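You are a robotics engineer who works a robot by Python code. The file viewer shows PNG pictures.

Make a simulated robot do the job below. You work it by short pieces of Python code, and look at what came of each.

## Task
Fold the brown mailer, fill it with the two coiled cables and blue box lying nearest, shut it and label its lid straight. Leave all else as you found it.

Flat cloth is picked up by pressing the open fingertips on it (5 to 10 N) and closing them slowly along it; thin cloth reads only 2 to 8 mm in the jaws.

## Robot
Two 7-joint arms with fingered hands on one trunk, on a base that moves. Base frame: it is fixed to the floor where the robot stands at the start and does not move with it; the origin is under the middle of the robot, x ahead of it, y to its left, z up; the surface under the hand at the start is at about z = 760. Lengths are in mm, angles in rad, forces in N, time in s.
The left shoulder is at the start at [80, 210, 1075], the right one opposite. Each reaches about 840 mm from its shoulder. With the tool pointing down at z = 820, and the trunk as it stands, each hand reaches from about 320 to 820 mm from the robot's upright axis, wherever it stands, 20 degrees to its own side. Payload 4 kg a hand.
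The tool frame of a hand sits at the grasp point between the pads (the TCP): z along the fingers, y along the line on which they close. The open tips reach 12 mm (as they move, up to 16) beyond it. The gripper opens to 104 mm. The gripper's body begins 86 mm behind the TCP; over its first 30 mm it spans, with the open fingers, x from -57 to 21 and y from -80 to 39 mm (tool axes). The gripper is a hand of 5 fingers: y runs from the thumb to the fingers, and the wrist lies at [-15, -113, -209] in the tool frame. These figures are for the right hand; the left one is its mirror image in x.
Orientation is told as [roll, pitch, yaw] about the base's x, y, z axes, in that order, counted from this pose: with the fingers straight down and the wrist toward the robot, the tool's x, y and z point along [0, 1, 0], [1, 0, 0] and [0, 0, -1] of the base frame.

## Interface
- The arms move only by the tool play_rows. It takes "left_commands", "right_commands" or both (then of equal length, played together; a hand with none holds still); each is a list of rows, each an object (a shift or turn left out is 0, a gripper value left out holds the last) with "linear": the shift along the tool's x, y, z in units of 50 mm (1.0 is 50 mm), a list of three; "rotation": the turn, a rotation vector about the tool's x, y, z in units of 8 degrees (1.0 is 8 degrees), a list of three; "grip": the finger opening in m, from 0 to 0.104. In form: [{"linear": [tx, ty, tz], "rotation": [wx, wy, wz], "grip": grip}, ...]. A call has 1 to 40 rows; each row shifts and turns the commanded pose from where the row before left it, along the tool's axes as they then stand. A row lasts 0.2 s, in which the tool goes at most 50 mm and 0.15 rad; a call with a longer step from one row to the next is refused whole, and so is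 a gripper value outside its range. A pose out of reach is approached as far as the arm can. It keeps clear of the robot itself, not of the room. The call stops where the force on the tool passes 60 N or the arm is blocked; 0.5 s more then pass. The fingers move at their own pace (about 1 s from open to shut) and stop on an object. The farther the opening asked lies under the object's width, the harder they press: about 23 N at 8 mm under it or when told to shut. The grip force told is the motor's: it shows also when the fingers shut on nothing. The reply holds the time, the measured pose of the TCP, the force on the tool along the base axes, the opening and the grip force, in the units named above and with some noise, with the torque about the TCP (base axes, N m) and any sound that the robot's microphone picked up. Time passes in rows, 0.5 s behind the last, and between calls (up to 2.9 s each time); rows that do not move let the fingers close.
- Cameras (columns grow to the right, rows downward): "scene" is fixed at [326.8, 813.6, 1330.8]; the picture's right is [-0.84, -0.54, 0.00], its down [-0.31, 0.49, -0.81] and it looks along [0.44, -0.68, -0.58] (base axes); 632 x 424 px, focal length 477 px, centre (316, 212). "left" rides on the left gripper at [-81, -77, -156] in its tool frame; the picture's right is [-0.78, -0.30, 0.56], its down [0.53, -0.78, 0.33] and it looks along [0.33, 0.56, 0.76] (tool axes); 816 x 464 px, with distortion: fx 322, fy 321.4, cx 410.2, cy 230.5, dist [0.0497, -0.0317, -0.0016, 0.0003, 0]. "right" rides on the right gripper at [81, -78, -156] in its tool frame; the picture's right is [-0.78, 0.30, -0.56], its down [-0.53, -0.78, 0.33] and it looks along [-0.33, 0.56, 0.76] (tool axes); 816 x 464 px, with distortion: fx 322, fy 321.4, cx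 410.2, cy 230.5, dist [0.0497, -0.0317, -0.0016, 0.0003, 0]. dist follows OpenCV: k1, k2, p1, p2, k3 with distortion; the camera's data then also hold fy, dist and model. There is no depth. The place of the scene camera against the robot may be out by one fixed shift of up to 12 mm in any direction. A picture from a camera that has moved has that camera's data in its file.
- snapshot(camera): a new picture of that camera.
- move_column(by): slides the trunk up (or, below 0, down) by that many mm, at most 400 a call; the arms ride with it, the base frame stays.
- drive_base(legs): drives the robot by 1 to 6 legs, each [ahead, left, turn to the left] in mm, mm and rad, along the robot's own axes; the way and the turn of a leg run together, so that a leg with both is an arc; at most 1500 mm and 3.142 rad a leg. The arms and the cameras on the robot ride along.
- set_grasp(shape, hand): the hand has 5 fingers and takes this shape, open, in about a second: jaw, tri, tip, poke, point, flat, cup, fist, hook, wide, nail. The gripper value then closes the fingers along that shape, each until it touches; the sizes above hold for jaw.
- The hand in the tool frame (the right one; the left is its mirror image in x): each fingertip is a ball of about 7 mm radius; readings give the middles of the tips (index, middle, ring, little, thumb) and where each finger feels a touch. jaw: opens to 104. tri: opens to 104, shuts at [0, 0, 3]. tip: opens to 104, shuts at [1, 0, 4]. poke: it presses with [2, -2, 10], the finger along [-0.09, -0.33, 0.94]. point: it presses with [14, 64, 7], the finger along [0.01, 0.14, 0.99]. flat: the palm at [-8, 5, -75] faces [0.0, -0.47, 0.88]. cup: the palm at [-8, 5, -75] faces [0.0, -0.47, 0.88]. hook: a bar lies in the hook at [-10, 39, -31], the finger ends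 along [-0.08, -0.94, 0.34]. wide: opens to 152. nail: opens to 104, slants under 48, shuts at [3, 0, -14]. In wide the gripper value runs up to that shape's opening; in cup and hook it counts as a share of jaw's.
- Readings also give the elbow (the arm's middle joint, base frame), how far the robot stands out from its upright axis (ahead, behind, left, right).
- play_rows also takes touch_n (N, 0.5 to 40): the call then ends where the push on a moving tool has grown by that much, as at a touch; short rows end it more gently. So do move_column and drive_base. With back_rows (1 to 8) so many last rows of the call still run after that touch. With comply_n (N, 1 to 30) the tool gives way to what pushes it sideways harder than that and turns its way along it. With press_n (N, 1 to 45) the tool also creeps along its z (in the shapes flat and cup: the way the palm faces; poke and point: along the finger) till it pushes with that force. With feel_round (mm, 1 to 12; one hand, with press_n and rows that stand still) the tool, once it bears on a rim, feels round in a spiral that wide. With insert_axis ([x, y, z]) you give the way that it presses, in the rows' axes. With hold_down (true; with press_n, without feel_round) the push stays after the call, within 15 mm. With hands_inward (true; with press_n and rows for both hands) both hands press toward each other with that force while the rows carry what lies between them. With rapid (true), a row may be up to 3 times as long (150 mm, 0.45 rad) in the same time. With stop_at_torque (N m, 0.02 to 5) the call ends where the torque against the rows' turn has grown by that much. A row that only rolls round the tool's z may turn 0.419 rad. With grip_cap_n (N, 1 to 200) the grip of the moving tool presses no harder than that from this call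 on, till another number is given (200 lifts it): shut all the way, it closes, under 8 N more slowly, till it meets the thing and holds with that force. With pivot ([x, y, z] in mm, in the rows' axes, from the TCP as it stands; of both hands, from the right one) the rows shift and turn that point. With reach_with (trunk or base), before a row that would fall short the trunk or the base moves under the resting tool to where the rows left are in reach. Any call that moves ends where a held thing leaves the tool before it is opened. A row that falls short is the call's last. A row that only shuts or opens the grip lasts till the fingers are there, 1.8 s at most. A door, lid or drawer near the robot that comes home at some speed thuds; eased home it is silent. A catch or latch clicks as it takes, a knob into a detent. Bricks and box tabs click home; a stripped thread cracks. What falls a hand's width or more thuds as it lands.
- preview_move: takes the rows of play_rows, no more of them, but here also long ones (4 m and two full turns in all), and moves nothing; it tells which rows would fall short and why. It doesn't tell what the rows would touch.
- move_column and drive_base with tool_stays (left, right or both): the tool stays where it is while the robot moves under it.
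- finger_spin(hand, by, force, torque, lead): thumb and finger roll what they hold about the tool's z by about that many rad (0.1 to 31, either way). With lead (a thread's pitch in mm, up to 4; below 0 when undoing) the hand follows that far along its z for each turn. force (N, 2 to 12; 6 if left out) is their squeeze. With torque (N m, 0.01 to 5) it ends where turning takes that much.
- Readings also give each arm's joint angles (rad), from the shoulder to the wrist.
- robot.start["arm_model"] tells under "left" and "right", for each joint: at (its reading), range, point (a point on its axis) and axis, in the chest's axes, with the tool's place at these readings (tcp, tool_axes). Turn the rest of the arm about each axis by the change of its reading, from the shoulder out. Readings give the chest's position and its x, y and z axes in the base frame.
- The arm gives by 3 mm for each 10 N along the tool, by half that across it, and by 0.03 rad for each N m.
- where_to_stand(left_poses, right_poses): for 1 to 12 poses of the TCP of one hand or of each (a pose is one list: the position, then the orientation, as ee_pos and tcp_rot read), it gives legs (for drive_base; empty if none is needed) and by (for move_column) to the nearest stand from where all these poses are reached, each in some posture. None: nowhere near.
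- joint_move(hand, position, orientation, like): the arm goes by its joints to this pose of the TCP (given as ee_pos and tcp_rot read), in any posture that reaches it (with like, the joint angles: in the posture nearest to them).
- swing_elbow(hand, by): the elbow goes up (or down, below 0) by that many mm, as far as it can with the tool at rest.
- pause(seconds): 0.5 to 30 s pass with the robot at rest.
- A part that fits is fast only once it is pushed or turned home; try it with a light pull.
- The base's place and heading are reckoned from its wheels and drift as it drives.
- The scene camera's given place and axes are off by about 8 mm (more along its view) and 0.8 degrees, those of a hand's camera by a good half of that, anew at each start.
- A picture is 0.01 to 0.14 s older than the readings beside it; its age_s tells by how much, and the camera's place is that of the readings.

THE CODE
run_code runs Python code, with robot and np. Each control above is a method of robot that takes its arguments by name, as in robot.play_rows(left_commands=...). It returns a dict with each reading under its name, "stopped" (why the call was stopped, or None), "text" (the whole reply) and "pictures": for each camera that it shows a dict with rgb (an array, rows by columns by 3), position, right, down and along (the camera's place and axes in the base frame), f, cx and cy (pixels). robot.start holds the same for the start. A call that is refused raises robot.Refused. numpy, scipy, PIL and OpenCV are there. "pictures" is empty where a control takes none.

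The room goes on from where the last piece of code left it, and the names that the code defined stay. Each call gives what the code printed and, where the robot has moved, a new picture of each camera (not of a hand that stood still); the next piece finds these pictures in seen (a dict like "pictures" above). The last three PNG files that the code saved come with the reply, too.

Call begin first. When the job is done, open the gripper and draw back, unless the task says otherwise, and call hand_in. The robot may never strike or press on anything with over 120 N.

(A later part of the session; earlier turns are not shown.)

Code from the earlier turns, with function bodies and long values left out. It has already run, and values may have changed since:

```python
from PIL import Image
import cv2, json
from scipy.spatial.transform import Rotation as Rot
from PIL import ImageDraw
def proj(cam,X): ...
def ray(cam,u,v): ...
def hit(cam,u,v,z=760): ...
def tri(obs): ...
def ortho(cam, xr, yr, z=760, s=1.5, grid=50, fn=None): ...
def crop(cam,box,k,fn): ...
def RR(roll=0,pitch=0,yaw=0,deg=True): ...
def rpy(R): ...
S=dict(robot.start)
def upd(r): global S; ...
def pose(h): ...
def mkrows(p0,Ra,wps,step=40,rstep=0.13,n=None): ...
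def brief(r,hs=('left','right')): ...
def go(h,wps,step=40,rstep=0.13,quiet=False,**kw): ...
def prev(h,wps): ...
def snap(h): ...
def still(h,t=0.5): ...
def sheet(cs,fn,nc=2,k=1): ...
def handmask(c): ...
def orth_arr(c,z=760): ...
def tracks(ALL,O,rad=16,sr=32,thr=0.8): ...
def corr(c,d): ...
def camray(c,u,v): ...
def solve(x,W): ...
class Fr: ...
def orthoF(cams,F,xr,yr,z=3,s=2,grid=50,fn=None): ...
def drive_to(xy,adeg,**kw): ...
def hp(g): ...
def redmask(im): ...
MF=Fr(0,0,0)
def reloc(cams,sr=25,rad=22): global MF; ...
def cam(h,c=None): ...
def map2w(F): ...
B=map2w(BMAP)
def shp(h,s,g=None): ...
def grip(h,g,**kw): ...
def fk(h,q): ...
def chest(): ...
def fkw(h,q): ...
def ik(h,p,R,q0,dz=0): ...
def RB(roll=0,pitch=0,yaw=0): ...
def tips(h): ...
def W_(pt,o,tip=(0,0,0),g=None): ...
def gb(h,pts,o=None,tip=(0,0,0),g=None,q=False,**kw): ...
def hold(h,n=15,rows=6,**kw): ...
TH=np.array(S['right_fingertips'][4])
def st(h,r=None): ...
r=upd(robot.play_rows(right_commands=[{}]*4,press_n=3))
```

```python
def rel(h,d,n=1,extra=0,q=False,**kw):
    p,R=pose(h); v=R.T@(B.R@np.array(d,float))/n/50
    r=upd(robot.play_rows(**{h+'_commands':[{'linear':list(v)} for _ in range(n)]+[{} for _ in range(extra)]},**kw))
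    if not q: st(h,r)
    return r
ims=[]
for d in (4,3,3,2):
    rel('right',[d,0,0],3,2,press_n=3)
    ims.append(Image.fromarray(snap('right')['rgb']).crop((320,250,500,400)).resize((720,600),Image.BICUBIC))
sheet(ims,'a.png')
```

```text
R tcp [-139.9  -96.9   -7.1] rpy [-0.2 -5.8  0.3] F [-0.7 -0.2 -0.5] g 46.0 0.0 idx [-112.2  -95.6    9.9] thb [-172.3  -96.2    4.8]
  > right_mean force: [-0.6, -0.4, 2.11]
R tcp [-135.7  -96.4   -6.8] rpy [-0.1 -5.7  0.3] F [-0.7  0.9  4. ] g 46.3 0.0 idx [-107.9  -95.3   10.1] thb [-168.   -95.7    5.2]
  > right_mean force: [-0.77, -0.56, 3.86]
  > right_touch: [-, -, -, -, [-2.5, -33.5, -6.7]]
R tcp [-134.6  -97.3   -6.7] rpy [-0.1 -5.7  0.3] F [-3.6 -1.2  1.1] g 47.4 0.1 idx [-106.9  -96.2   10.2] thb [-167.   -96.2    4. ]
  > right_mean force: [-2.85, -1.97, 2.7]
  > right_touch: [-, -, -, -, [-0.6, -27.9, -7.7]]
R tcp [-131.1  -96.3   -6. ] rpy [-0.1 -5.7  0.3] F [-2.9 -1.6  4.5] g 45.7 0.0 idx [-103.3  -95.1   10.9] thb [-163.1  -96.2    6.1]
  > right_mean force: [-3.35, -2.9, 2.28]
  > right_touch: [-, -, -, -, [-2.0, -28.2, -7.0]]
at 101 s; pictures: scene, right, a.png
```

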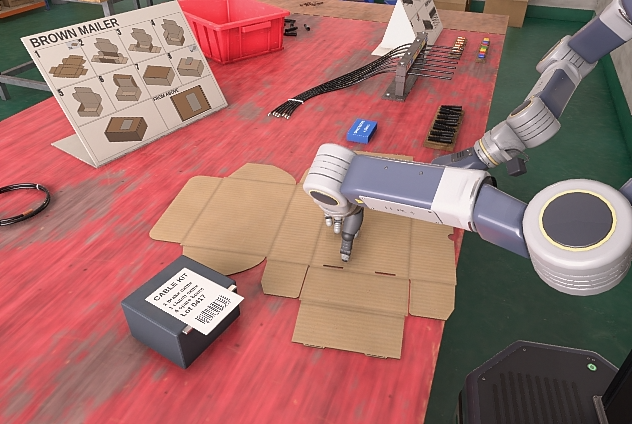

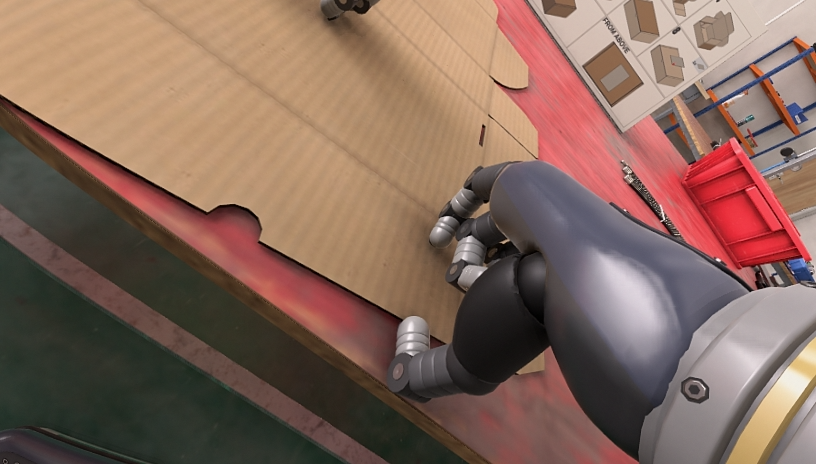

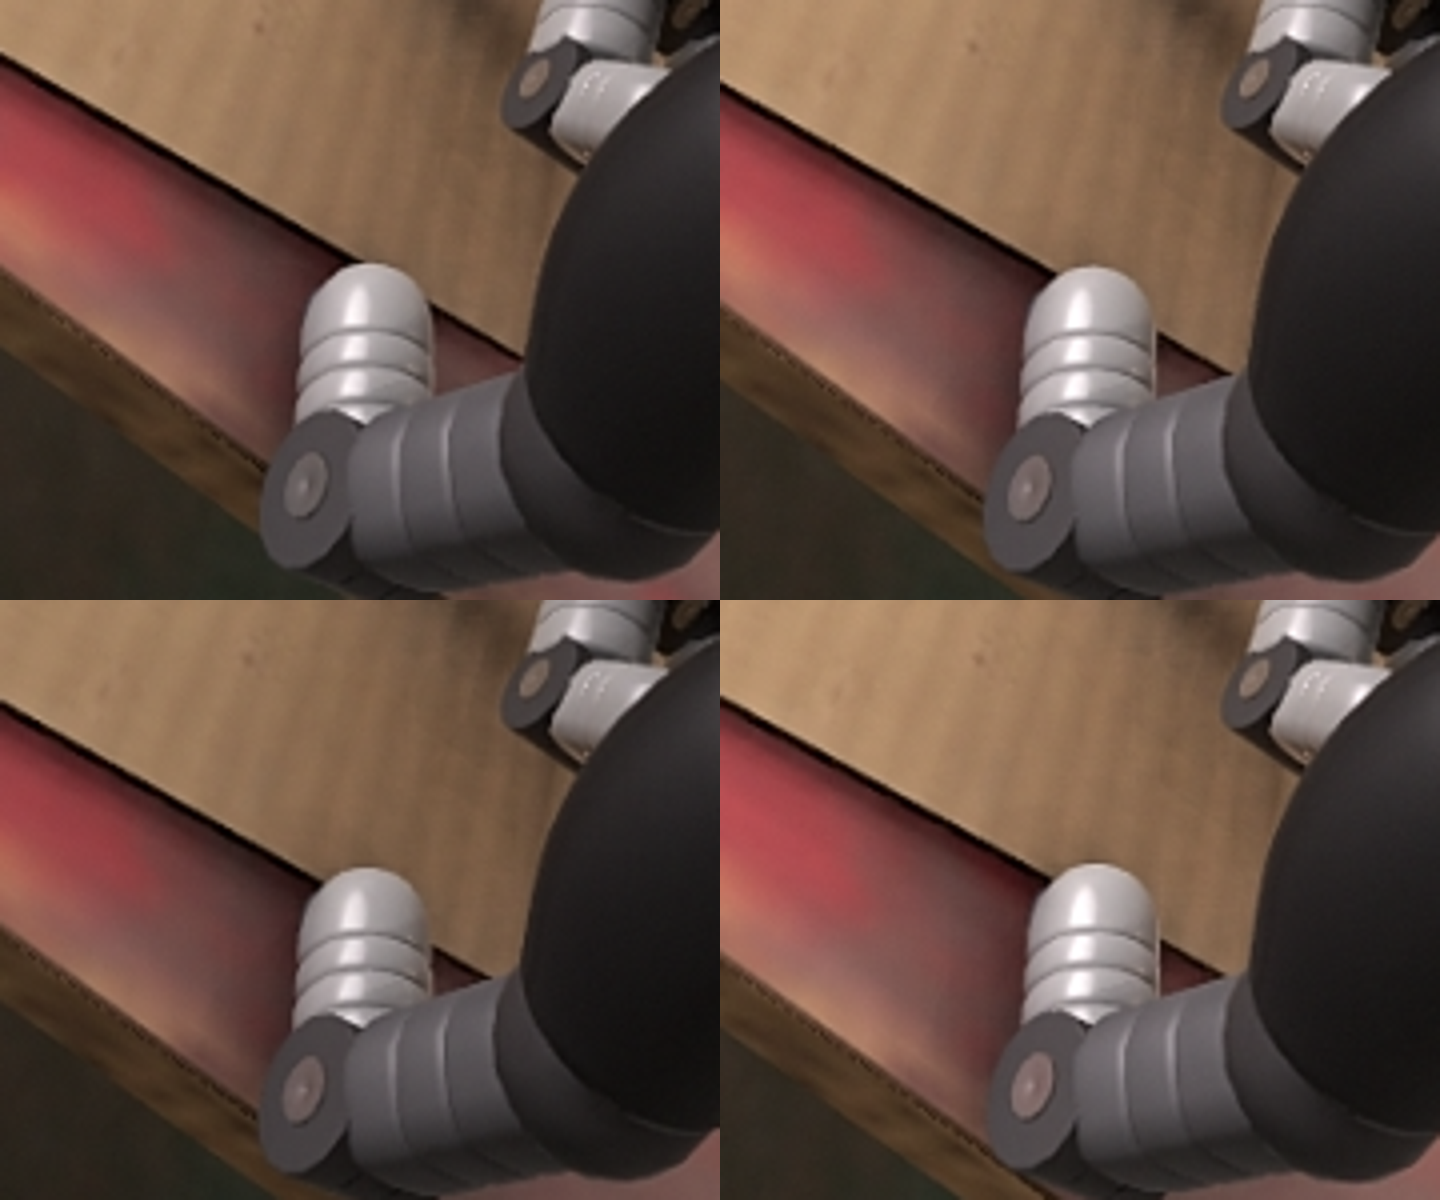

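```python
rel('right',[1.5,0,12],4,3)
crop(snap('right'),(200,150,540,420),3,'a.png')
```

```text
R tcp [-129.   -95.3    3.8] rpy [-0.2 -5.9  0.2] F [0.4 0.2 0.7] g 45.7 0.0 idx [-101.3  -94.2   20.8] thb [-161.5  -94.4   16.2]
  > right_mean force: [0.02, 0.05, -0.06]
at 102 s; pictures: scene, right, a.png
```

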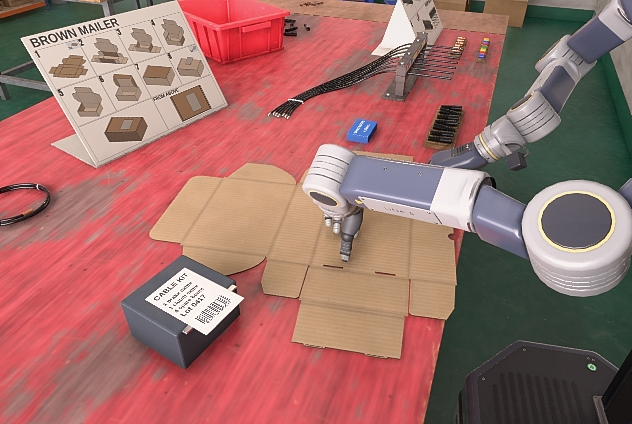

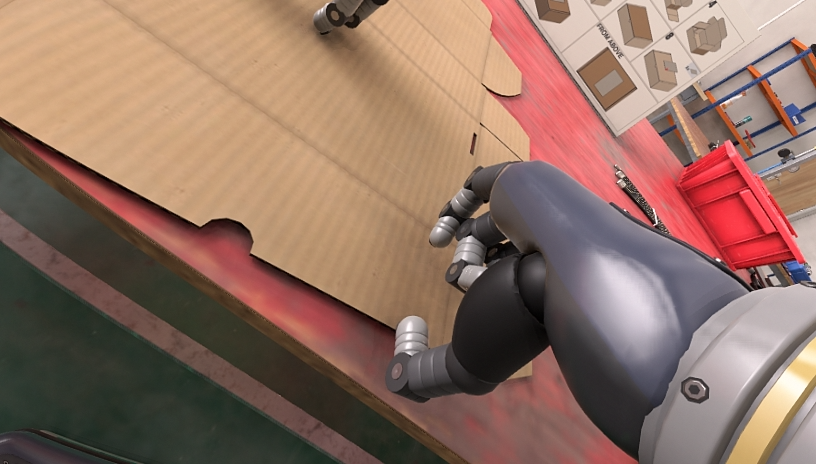

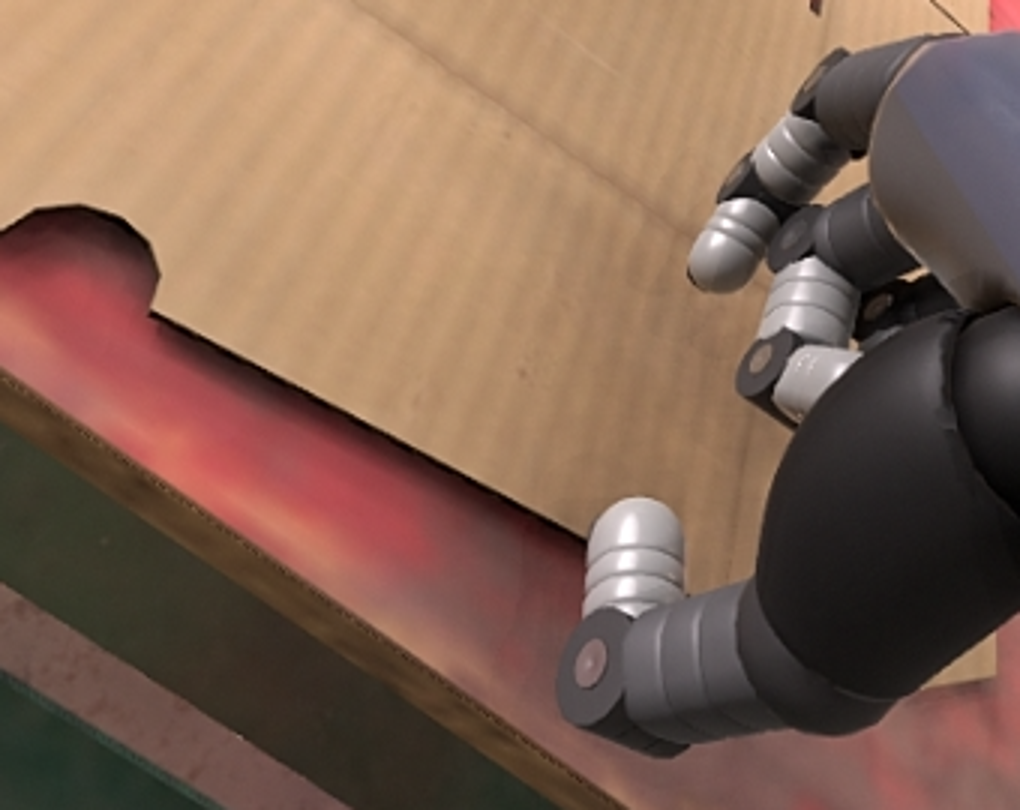

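```python
gb('right',[-140,-200,150],(0,0,0))
rel('left',[0,0,150],4)
shp('left','nail',46)
sc=cam('scene')
xa=-sc['along'].copy()   # tool x toward the camera
ya=np.array([0.8436,0.5369,0]); ya-=xa*(xa@ya); ya/=np.linalg.norm(ya); Rv=np.stack([xa,ya,np.cross(xa,ya)],1)
print(np.degrees(rpy(Rv)))
pv=sc['position']+sc['along']*230+sc['down']*40
r=prev('left',[(B.w([0,250,300]),RB(0,0,-30)),(pv+sc['along']*80,Rv),(pv,Rv)])
```

```text
R tcp [-140.4 -202.   151.1] rpy [ 0.2  0.  -0.1] F [ 1.  -1.1  0.1] g 45.7 0.0 idx [-111.1 -201.1  165.2] thb [-171.5 -201.   166.8]
L tcp [ 25.4  69.8 153.8] rpy [  0.1  -0.2 -90.2] F [-0.5  0.5  0. ] g 50.1 0.0 idx [ 19.9  37.5 150.2] thb [ 25.3 102.5 151. ]
left nail 46 [[-0.6, 29.7, -13.2], [9.3, -3.7, -47.8], [24.3, -6.0, -55.7], [36.7, -7.7, -62.1], [-0.9, -28.3, -14.1]] 42.5
[36.51882449  0.12100111 32.31085774]
every row is in reach
left fingertips at the last pose, as now bent (base frame): [[439.0, 684.0, 1171.0], [418.0, 655.0, 1205.0], [411.0, 660.0, 1221.0], [407.0, 664.0, 1232.0], [390.0, 652.0, 1171.0]]
at 108 s; pictures: scene, right, left
```

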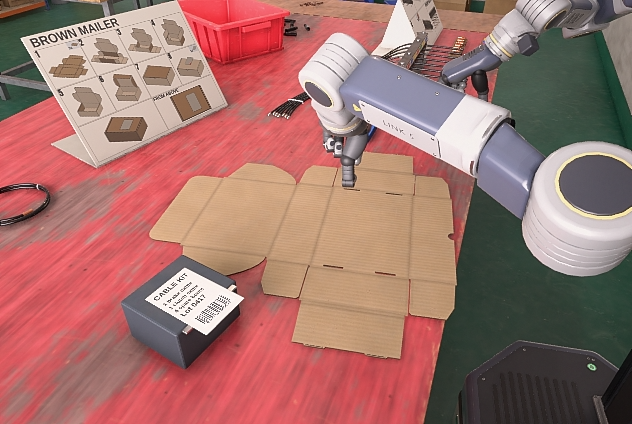

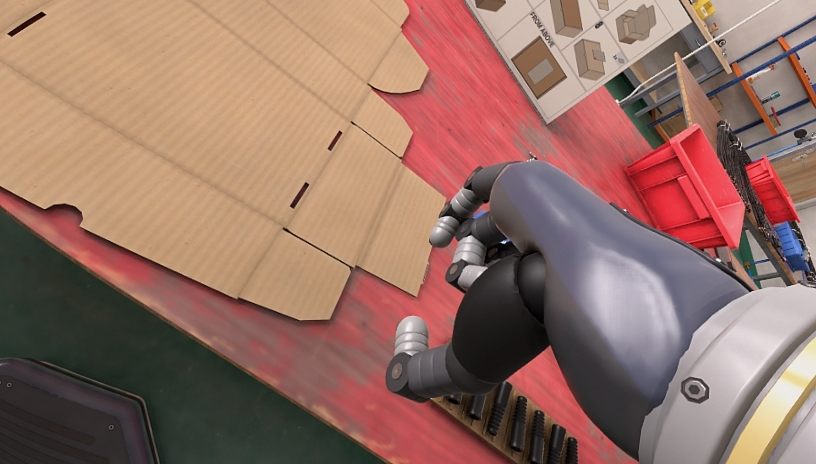

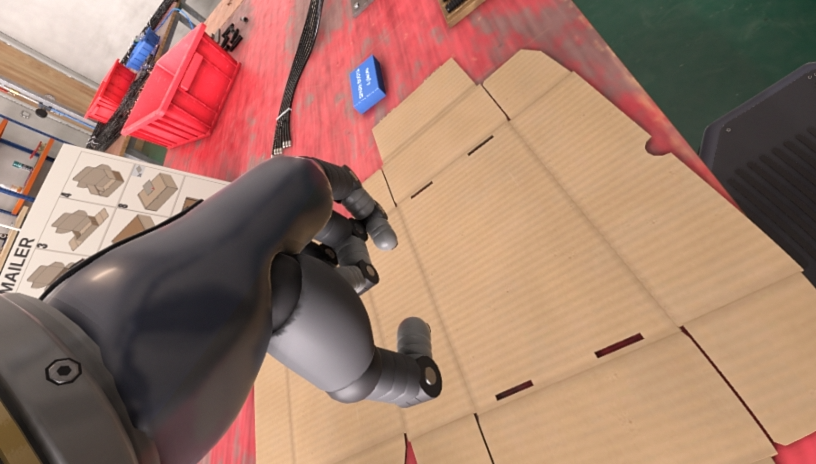

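```python
pv=sc['position']+sc['along']*230
go('left',[(B.w([0,250,300]),RB(0,0,-30)),(pv+sc['along']*80,Rv),(pv,Rv)])
ims=[]
for g in (46,20):
    grip('left',g); c=still('left'); c=cam('scene'); p,R=pose('left')
    ys=np.arange(70,-70,-0.1); zs=np.arange(-50,15,0.1); Z,Y=np.meshgrid(zs,ys,indexing='ij')
    uv=proj(c,p+Y[...,None]*R[:,1]+Z[...,None]*R[:,2]).astype(np.float32)
    im=Image.fromarray(cv2.remap(np.ascontiguousarray(c['rgb']),uv[...,0],uv[...,1],cv2.INTER_CUBIC)); d=ImageDraw.Draw(im)
    for t in (S['left_fingertips'][0],S['left_fingertips'][4]):
        a,b=(70-t[1])*10,(t[2]+50)*10; d.ellipse([a-70,b-70,a+70,b+70],outline='cyan')
    ims.append(im); print(S['left_fingertips'])
sheet(ims,'a.png',1)
```

```text
L p [422.1, 656.8, 1192.5] rpy [36.3  0.  32.4] F [0.0, 0.2, -0.3] g 44.4 0.0
[[-0.5, 29.9, -13.6], [8.9, -4.7, -46.9], [24.5, -6.6, -54.6], [37.2, -7.7, -62.4], [-1.1, -31.6, -14.1]]
[[-3.9, 16.7, -12.9], [7.9, -3.9, -46.8], [24.1, -6.5, -55.7], [36.0, -7.5, -62.5], [-3.0, -17.8, -15.0]]
at 116 s; pictures: scene, left, a.png
```

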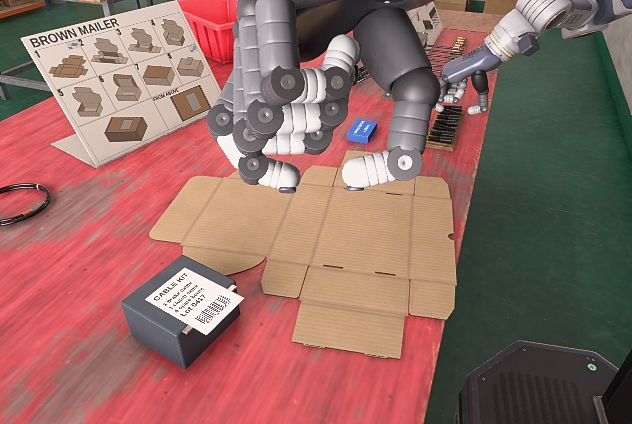

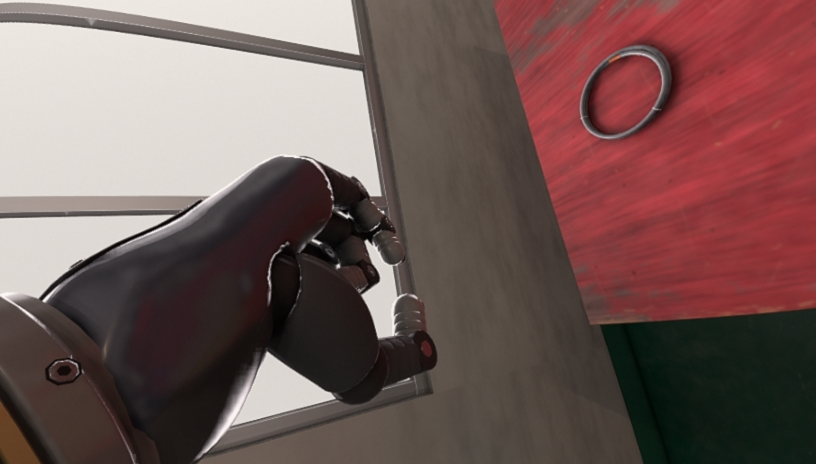

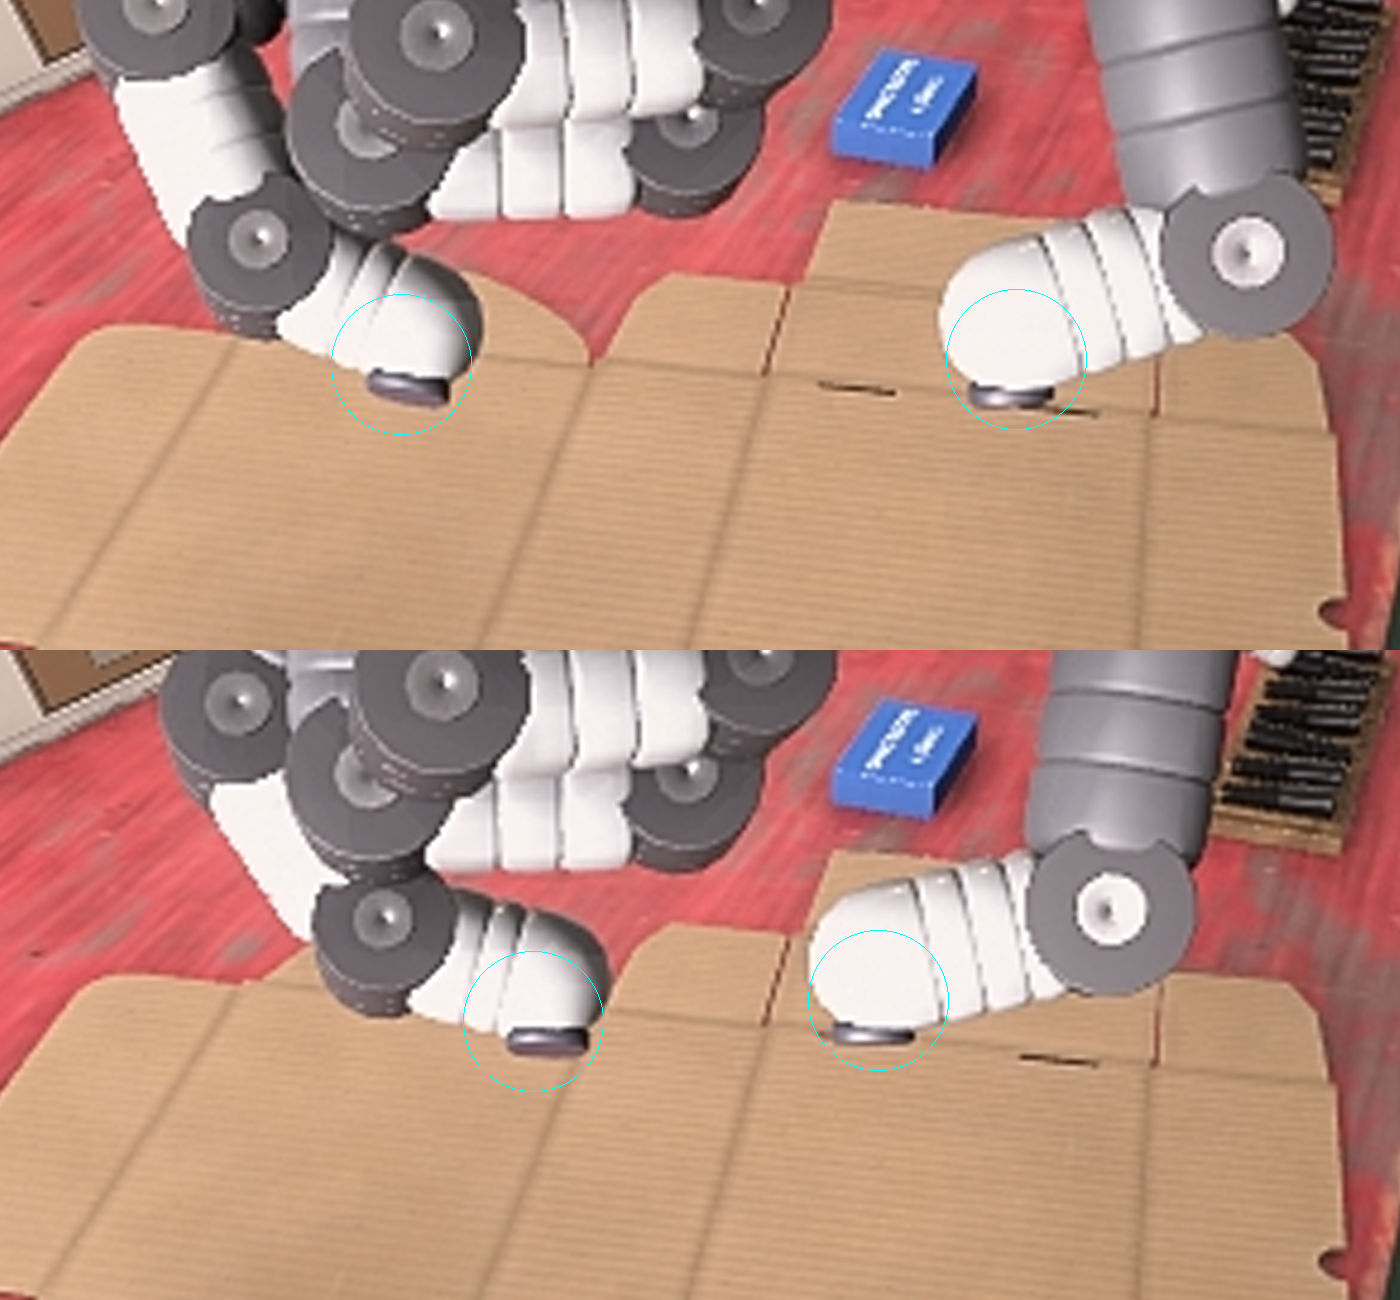

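```python
from scipy.ndimage import map_coordinates
from scipy.optimize import minimize
# panels: name -> (parent, hinge point, outward dir, polygon in flat coords)
PAN={}
PAN['base']=(None,None,None,[(-84.5,-128),(84.5,-128),(84.5,128),(-84.5,128)])
PAN['F']=('base',(-84.5,0),(-1,0),[(-84.5,-125.3),(-161.5,-125.3),(-161.5,-10.5),(-154,-8),(-151,0),(-154,8),(-161.5,10.5),(-161.5,125.3),(-84.5,125.3)])
PAN['K']=('base',(84.5,0),(1,0),[(84.5,-125.3),(162,-125.3),(163.5,-117),(163.5,117),(162,125.3),(84.5,125.3)])
PAN['lid']=('K',(163.5,0),(1,0),[(163.5,-117.3),(327,-117.3),(327,117.3),(163.5,117.3)])
PAN['T']=('lid',(327,0),(1,0),[(327,-112.3),(378,-112.3),(392,-106.5),(398,-93),(398,93),(392,106.5),(378,112.3),(327,112.3)])
for n,s_ in (('L',1),('R',-1)):
    PAN['eF'+n]=('F',(0,125.3*s_),(0,s_),[(-87,125.3*s_),(-87,201*s_),(-91,204.5*s_),(-144,204.5*s_),(-156,180*s_),(-159.5,125.3*s_)])
    PAN['eK'+n]=('K',(0,125.3*s_),(0,s_),[(87,125.3*s_),(87,201*s_),(91,204.5*s_),(144,204.5*s_),(156,180*s_),(159.5,125.3*s_)])
    PAN['S'+n]=('base',(0,128*s_),(0,s_),[(-85,128*s_),(-85,206.8*s_),(85,206.8*s_),(85,128*s_)])
    PAN['b'+n]=('S'+n,(0,206.8*s_),(0,s_),[(-81,206.8*s_),(-81,213*s_),(81,213*s_),(81,206.8*s_)])
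    PAN['I'+n]=('b'+n,(0,213*s_),(0,s_),[(-81,213*s_),(-78,288.7*s_),(78,288.7*s_),(81,213*s_)])
    PAN['d'+n]=('lid',(0,117.3*s_),(0,s_),[(165,117.3*s_),(167,127*s_),(174,141*s_),(186,155*s_),(208,171*s_),(234,185.5*s_),(295.5,185.5*s_),(319,117.3*s_)])
A={k:0. for k in PAN if k!='base'}
def pT(n,A):
    par,hp_,od,_=PAN[n]
    if par is None: return np.eye(3),np.array([0,0,1.5])
    R,t=pT(par,A); ax=np.cross([od[0],od[1],0],[0,0,1.]); Ri=Rot.from_rotvec(ax*np.radians(A[n])).as_matrix(); h=np.array([hp_[0],hp_[1],0.])
    return R@Ri, t+R@(h-Ri@h)
def pP(n,pt,A_=None):
    R,t=pT(n,A if A_ is None else A_); return np.asarray(pt,float)@R.T+t
def poly(n,A_,zo=0): return pP(n,[(a,b,zo) for a,b in PAN[n][3]],A_)
SLOTS=[[(x0+a,y0+b,3) for a,b in ((-17,-2.2),(17,-2.2),(17,2.2),(-17,2.2))] for x0 in (-44.5,44.5) for y0 in (-121.7,121.7)]
def dens(Pq,st_=4,closed=True):
    o=[];t=[]
    for i in range(len(Pq) if closed else len(Pq)-1):
        a,b=np.array(Pq[i],float),np.array(Pq[(i+1)%len(Pq)],float); L=np.linalg.norm(b-a); n=max(1,int(L/st_))
        for k in range(n): o.append(a+(b-a)*(k+.5)/n); t.append((b-a)/L)
    return np.array(o),np.array(t)
def overlay(c,k=2,box=None,A_=None,F=None,names=None):
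    A_=A if A_ is None else A_; F=B if F is None else F
    if box is None: box=(0,0,c['rgb'].shape[1],c['rgb'].shape[0])
    im=Image.fromarray(c['rgb']).crop(box); im=im.resize((int(im.size[0]*k),int(im.size[1]*k)),Image.BICUBIC); d=ImageDraw.Draw(im)
    for Pq in [poly(n,A_) for n in (names or PAN)]+SLOTS:
        q=F.w(dens(Pq,4)[0]); v=q-c['position']; q=q[(v@c['along'])>0.45*np.linalg.norm(v,axis=1)]
        for u,v in (proj(c,q)+.5-box[:2])*k: d.rectangle([u-.6,v-.6,u+.6,v+.6],fill=(0,255,255))
    return im
def grads(c,s):
    im=cv2.GaussianBlur(c['rgb'].astype(np.float32),(0,0),s)
    return [cv2.Sobel(im,cv2.CV_32F,1,0)*s/8,cv2.Sobel(im,cv2.CV_32F,0,1)*s/8]
def escore(cs,G,F,A_,names,slots):
    tot=0
    for c,g in zip(cs,G):
        Ps=[]
        for n in names:
            R,t=pT(n,A_); side=1.5 if (F.l(c['position'])-t)@R[:,2]>0 else -1.5
            Ps.append(dens(poly(n,A_,side),5,closed=False))
        if slots: Ps+=[dens(s_,1.5) for s_ in SLOTS]
        p=np.concatenate([a for a,b in Ps]);t=np.concatenate([b for a,b in Ps])
        q=F.w(p); v=q-c['position']; ok=(v@c['along'])>0.45*np.linalg.norm(v,axis=1)
        u=proj(c,q);tt=proj(c,F.w(p+t))-u;tt/=np.linalg.norm(tt,axis=1)[:,None]+1e-9
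        gn=0
        for ch in range(3):
            gx=map_coordinates(g[0][...,ch],[u[:,1],u[:,0]],order=1);gy=map_coordinates(g[1][...,ch],[u[:,1],u[:,0]],order=1)
            gn=gn+(gx*tt[:,1]-gy*tt[:,0])**2
        tot+=(np.tanh(np.sqrt(gn)/20)*ok).sum()
    return tot
def fitpose(cs,names,slots=True,ss=(4,2,1),free=()):
    global B
    q=np.r_[0,0,0,[A[k]/1.5 for k in free]]
    def mk(q):
        o=B.w([q[0],q[1],0]);A2=dict(A);A2.update({k:q[3+i]*1.5 for i,k in enumerate(free)}); return Fr(o[0],o[1],B.a+q[2]/3),A2
    for s in ss:
        G=[grads(c,s) for c in cs]
        q=minimize(lambda q:-escore(cs,G,*mk(q),names,slots),q,method='Nelder-Mead',options=dict(initial_simplex=np.vstack([q,q+np.eye(len(q))*s*1.5]),xatol=.1,fatol=.1)).x
    B,A2=mk(q);A.update(A2); print('shift',q[:2].round(1),'turn',round(q[2]/3,2),B,{k:round(A[k],1) for k in free})
def fitang(cs,n,lo,hi,names=None,s=1.2):
    G=[grads(c,s) for c in cs]; an=np.arange(lo,hi,0.5); sc_=[escore(cs,G,B,{**A,n:a},names or [n],False) for a in an]
    A[n]=float(an[np.argmax(sc_)]); print(n,A[n],'score',round(max(sc_),1),'med',round(np.median(sc_),1))
shp('left','nail',46)
go('left',[(pv+sc['along']*80,Rv),(B.w([-50,280,250]),RB(0,0,-20))])
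cs=[cam('left',still('left')),cam('right'),cam('scene')]
FLAT=[k for k in PAN if k not in('base','bL','bR')]
fitpose(cs,FLAT)
sheet([overlay(c,1.5) for c in cs[:2]]+[overlay(cs[2],2.5,(100,120,520,390))],'a.png',1)
```

```text
left nail 46 [[-0.8, 30.0, -13.9], [7.9, -3.9, -46.8], [25.5, -7.1, -56.0], [37.3, -7.8, -63.1], [-2.0, -30.2, -14.5]] 45.7
L p [475.4, 401.1, 1010.3] rpy [ 0.2 -0.1  0.5] F [-0.1, 0.4, -0.9] g 46.3 0.0
shift [3.6 0. ] turn 0.65 Fr(625.7,157.5,21.23,763.0) {}
at 122 s; pictures: scene, left
```

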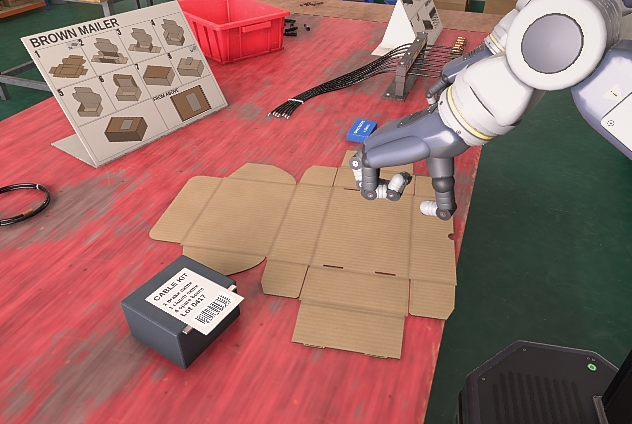

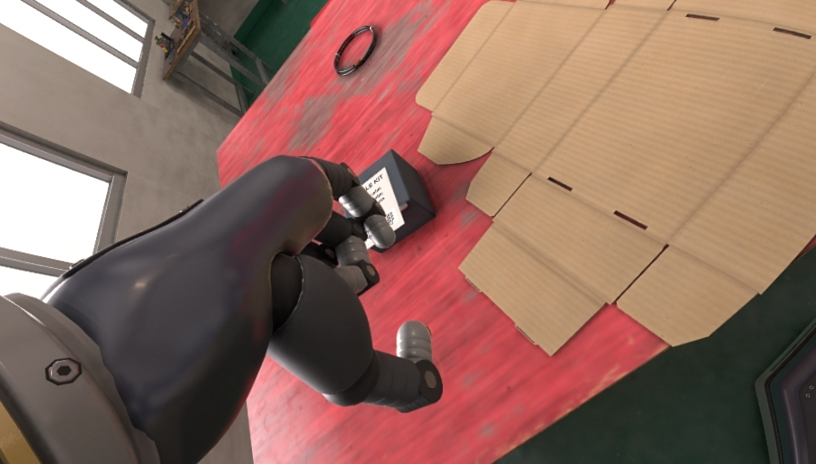

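View /workdir/runs/start0/a.png

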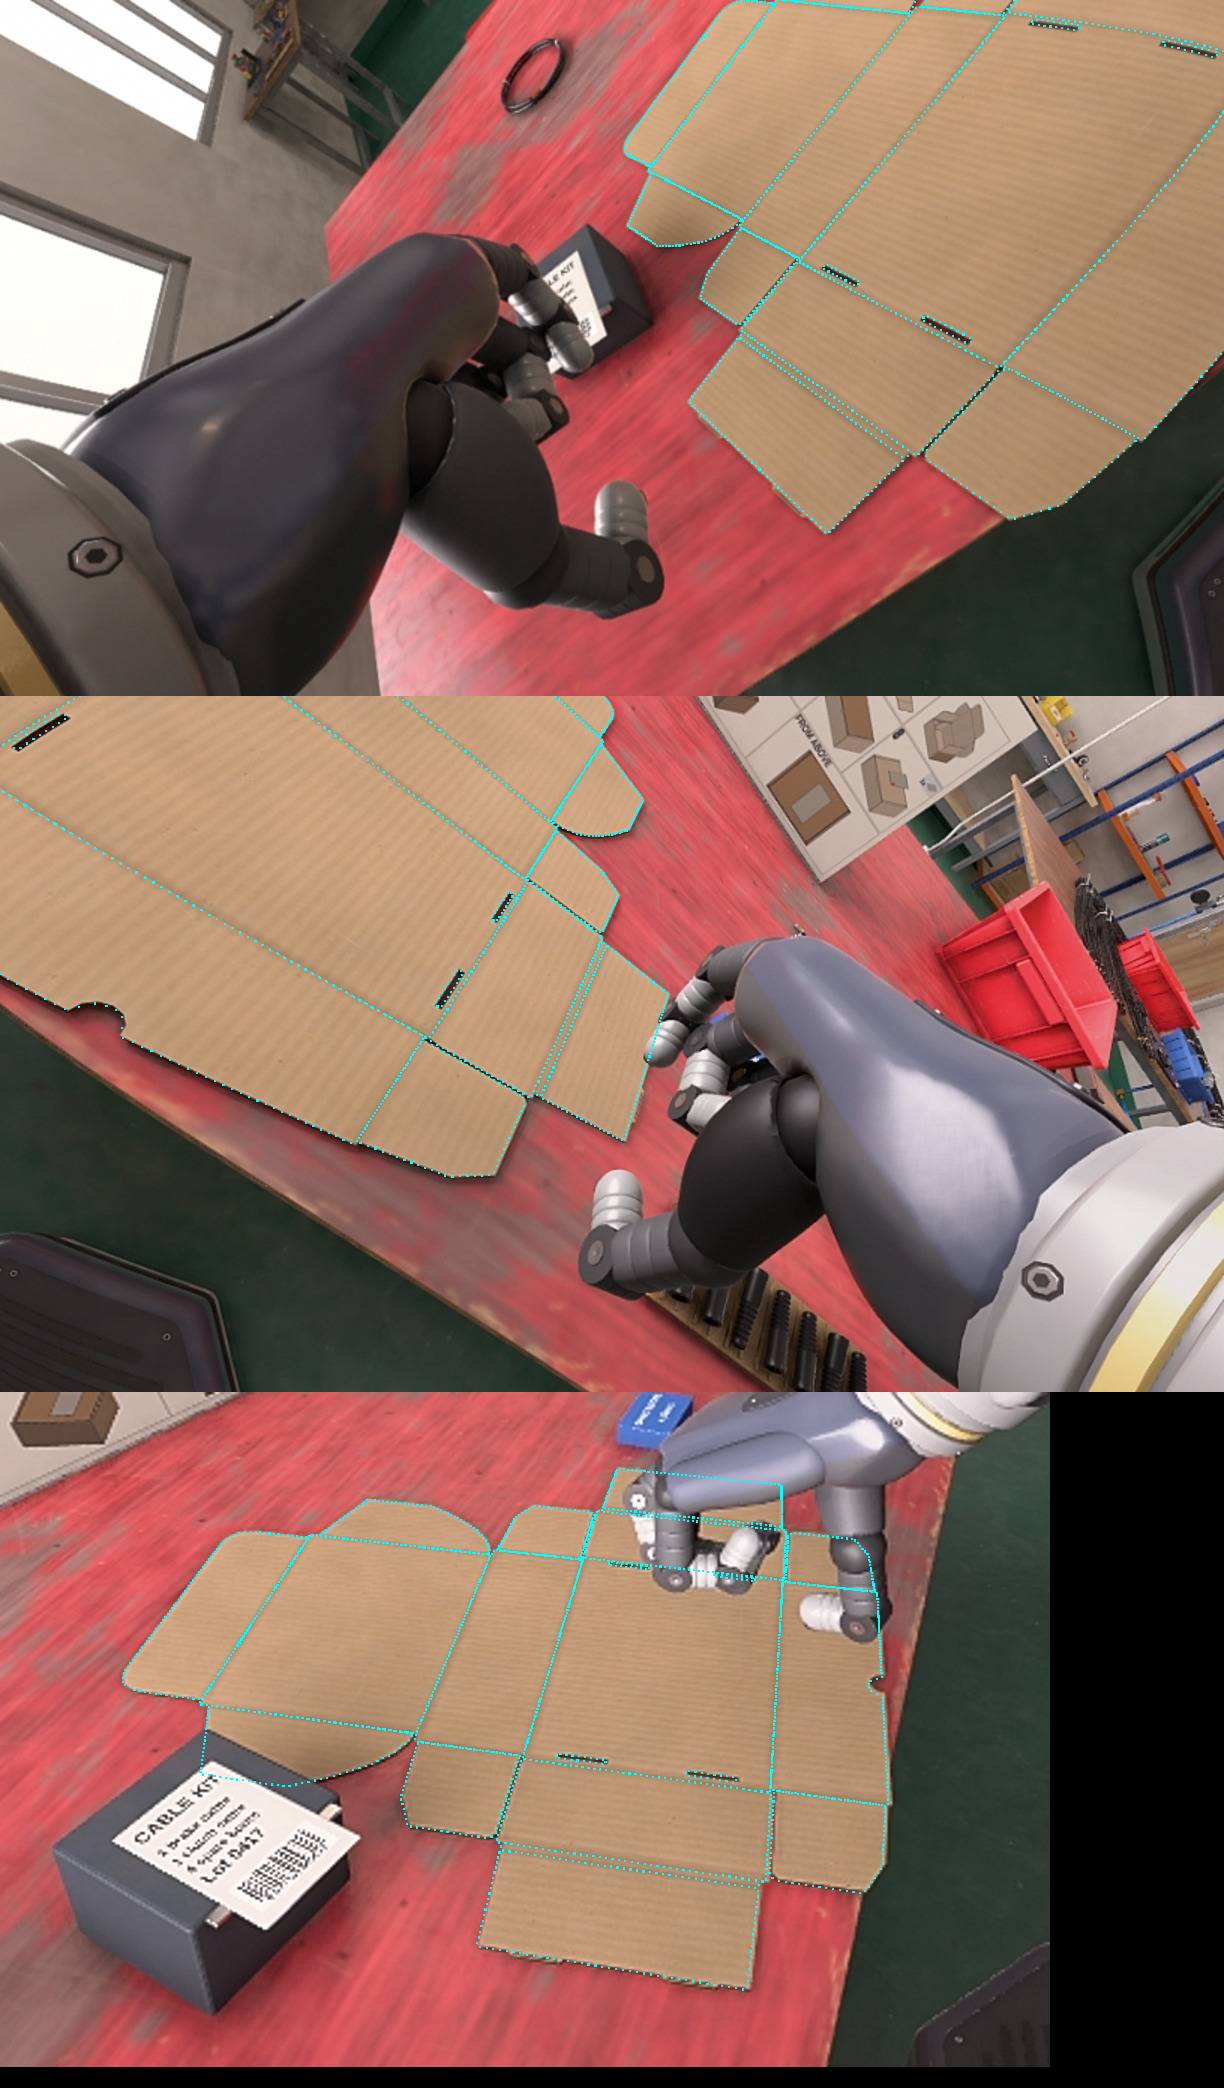

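```python
shp('right','jaw',80)
gb('right',[25,-58,120],(0,0,90))
gb('right',[25,-58,22],(0,0,90))
gb('right',[25,-58,5],(0,0,90),touch_n=4,step=4)
rel('right',[-22,0,0],8,2,press_n=7)
hold('right',20)
gb('left',[-150,150,170],(0,0,0))
cs=[cam('left',still('left')),cam('right'),cam('scene')]
o=B.w([-22,0,0]);B=Fr(o[0],o[1],B.a)
fitpose(cs,FLAT)
def edge_x(y):
    # table front edge (map): through (480,0)->(383,500) measured below
    a,b=B.l(MF.w([EDGE[0][0],EDGE[0][1],0])),B.l(MF.w([EDGE[1][0],EDGE[1][1],0])); return a[0]+(b[0]-a[0])*(y-a[1])/(b[1]-a[1])
EDGE=[(505,-120),(385,480)]
print([round(edge_x(y)) for y in (-100,0,100,200)])
orthoF(cs[0],B,(-250,50),(-150,300),z=0,s=2.5,grid=25,fn='a.png')
```

```text
right jaw 80 [[5.9, 47.1, 4.0], [-11.2, 47.8, 3.7], [-26.5, 48.5, -0.4], [-42.8, 48.1, -15.4], [0.3, -48.2, 3.2]] 81.3
R tcp [ 24.2 -56.8 121.8] rpy [-0.4 -0.2 90.4] F [ 0.7 -0.3 -0.6] g 81.3 0.1 idx [ 18.   -9.7 117.9] thb [  24.3 -105.   118.5]
R tcp [ 24.4 -58.2  21. ] rpy [ 0.3  0.  89.9] F [0.5 0.9 0.2] g 81.3 0.1 idx [ 18.6 -11.   17. ] thb [  24.  -106.4   17.8]
R tcp [ 25.6 -56.8  11.8] rpy [ 0.3 -0.1 89.9] F [-0.   0.5  0.9] g 81.1 0.1 idx [19.8 -9.7  7.9] thb [  25.2 -105.     8.6]
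  STOPPED: stopped in row 5 (right hand): the force on the tool changed by as much as was asked; the 
  > right_touch: [-, [-9.2, 48.5, 12.0], -, -, -]
R tcp [  5.3 -57.9  10.7] rpy [-0.3 -0.6 89.5] F [2.9 0.4 6.5] g 81.1 0.1 idx [ -0.1 -10.7   7.2] thb [   4.7 -106.1    7. ]
  > right_mean force: [3.09, 0.65, 7.75]
  > right_touch: [-, [-8.4, 47.5, 11.6], -, -, -]
R tcp [  5.3 -56.9   9.9] rpy [-0.5 -0.7 89.8] F [ 1.4 -0.8 20.1] g 78.1 0.1 idx [-0.4 -9.8  6.4] thb [   5.1 -105.7    7. ]
  > right_mean force: [1.16, 0.26, 17.79]
  > right_still pressing with: 20
  > right_touch: [-, [-7.3, 47.3, 10.8], -, -, [3.4, -55.1, 9.8]]
L tcp [-149.7  149.5  170. ] rpy [-0.1 -0.3  0.2] F [ 0.3 -0.4 -0.1] g 46.3 0.0 idx [-119.7  148.8  184.1] thb [-180.9  148.1  184.9]
shift [21.4 -1.7] turn 0.17 Fr(625.8,155.7,21.40,763.0) {}
[-193, -176, -158, -140]
at 138 s; pictures: scene, right, left, a.png
```

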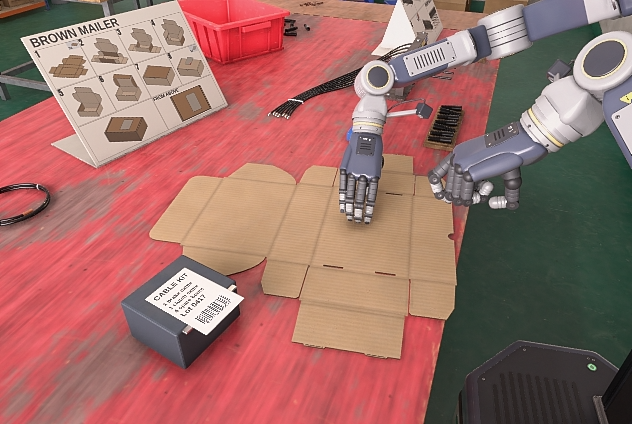

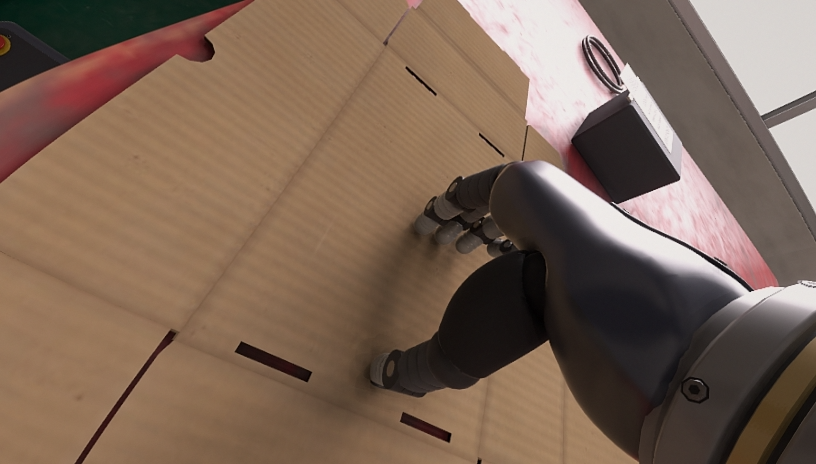

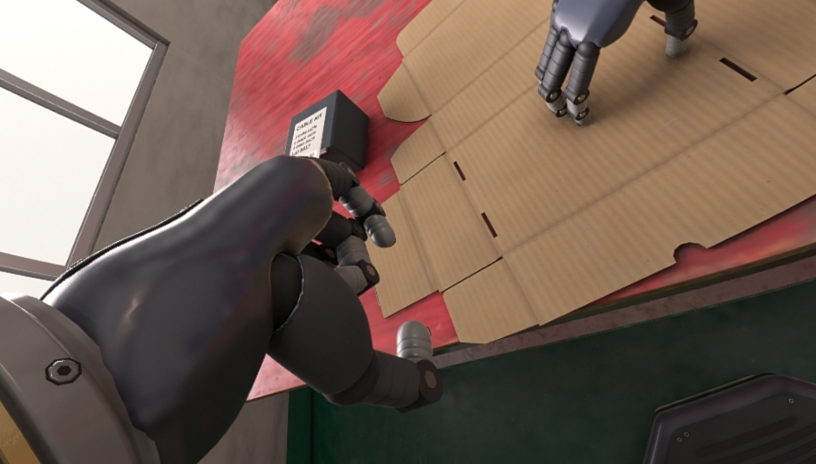

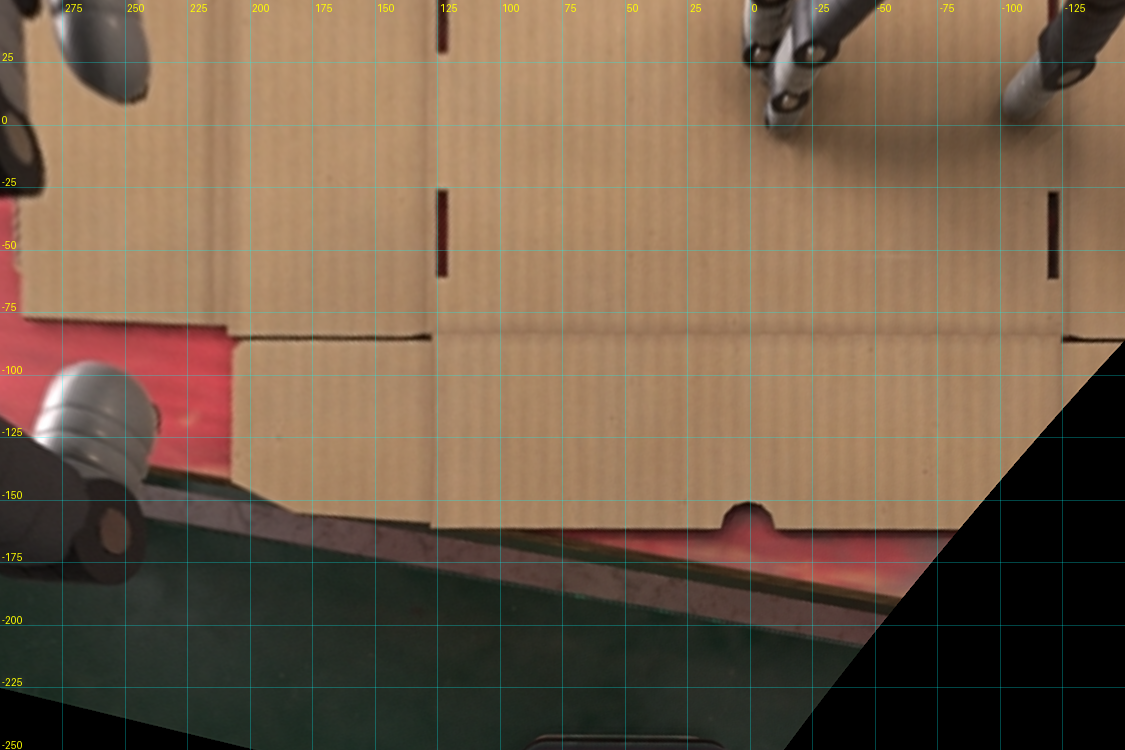

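```python
rel('right',[0,0,25],2,q=True)
shp('right','wide',150)
gb('right',[25,-30,15],(0,0,90))
gb('right',[25,-30,-12],(0,0,90),touch_n=4,step=4)
r=upd(robot.play_rows(right_commands=[{}]*4,press_n=7)); st('right',r)
rel('right',[-22,0,0],8,2,press_n=7)
cs=[cam('left'),cam('right'),cam('scene')]
fitpose(cs,FLAT,ss=(8,4,2,1))
overlay(cs[0],2).save('a.png')
```

```text
right wide 150 [[7.1, 81.1, -13.3], [-11.0, 82.3, -12.2], [-28.4, 82.9, -15.9], [-45.6, 76.8, -37.3], [-0.2, -82.7, -14.2]] 149.4
R tcp [ 24.8 -29.3  15.2] rpy [ 0.3  0.1 89.8] F [0.2 0.7 0.8] g 149.5 0.0 idx [18.2 51.8 28.4] thb [  24.8 -112.    29.6]
R tcp [ 24.5 -31.5  -5.8] rpy [-0.5 -0.3 90.1] F [0.7 0.2 1.9] g 149.7 0.1 idx [17.2 49.5  7.8] thb [  24.4 -115.     8. ]
  STOPPED: stopped in row 7 (right hand): the force on the tool changed by as much as was asked; the 
  > right_touch: [-, [-5.3, 86.0, -4.9], -, -, -]
R tcp [ 24.1 -30.9  -6.8] rpy [-0.6 -0.7 90.2] F [-0.8 -1.5  8.7] g 150.2 0.1 idx [16.7 50.   7.5] thb [  23.7 -114.2    7.6]
  > right_mean force: [-0.33, -1.34, 5.35]
  > right_touch: [-, [-8.4, 87.4, -5.7], -, -, [0.0, -83.5, -7.9]]
R tcp [  5.1 -30.3  -7.3] rpy [-0.7 -0.8 89.9] F [2.4 0.4 8. ] g 150.5 0.1 idx [-1.9 50.6  7. ] thb [   4.5 -113.6    5.6]
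  > right_mean force: [3.58, 1.9, 7.65]
  > right_touch: [-, [-7.5, 87.0, -6.2], -, -, [0.1, -83.2, -8.2]]
shift [-1.3  1.6] turn -0.2 Fr(623.9,156.6,21.20,763.0) {}
at 146 s; pictures: scene, right, a.png
```

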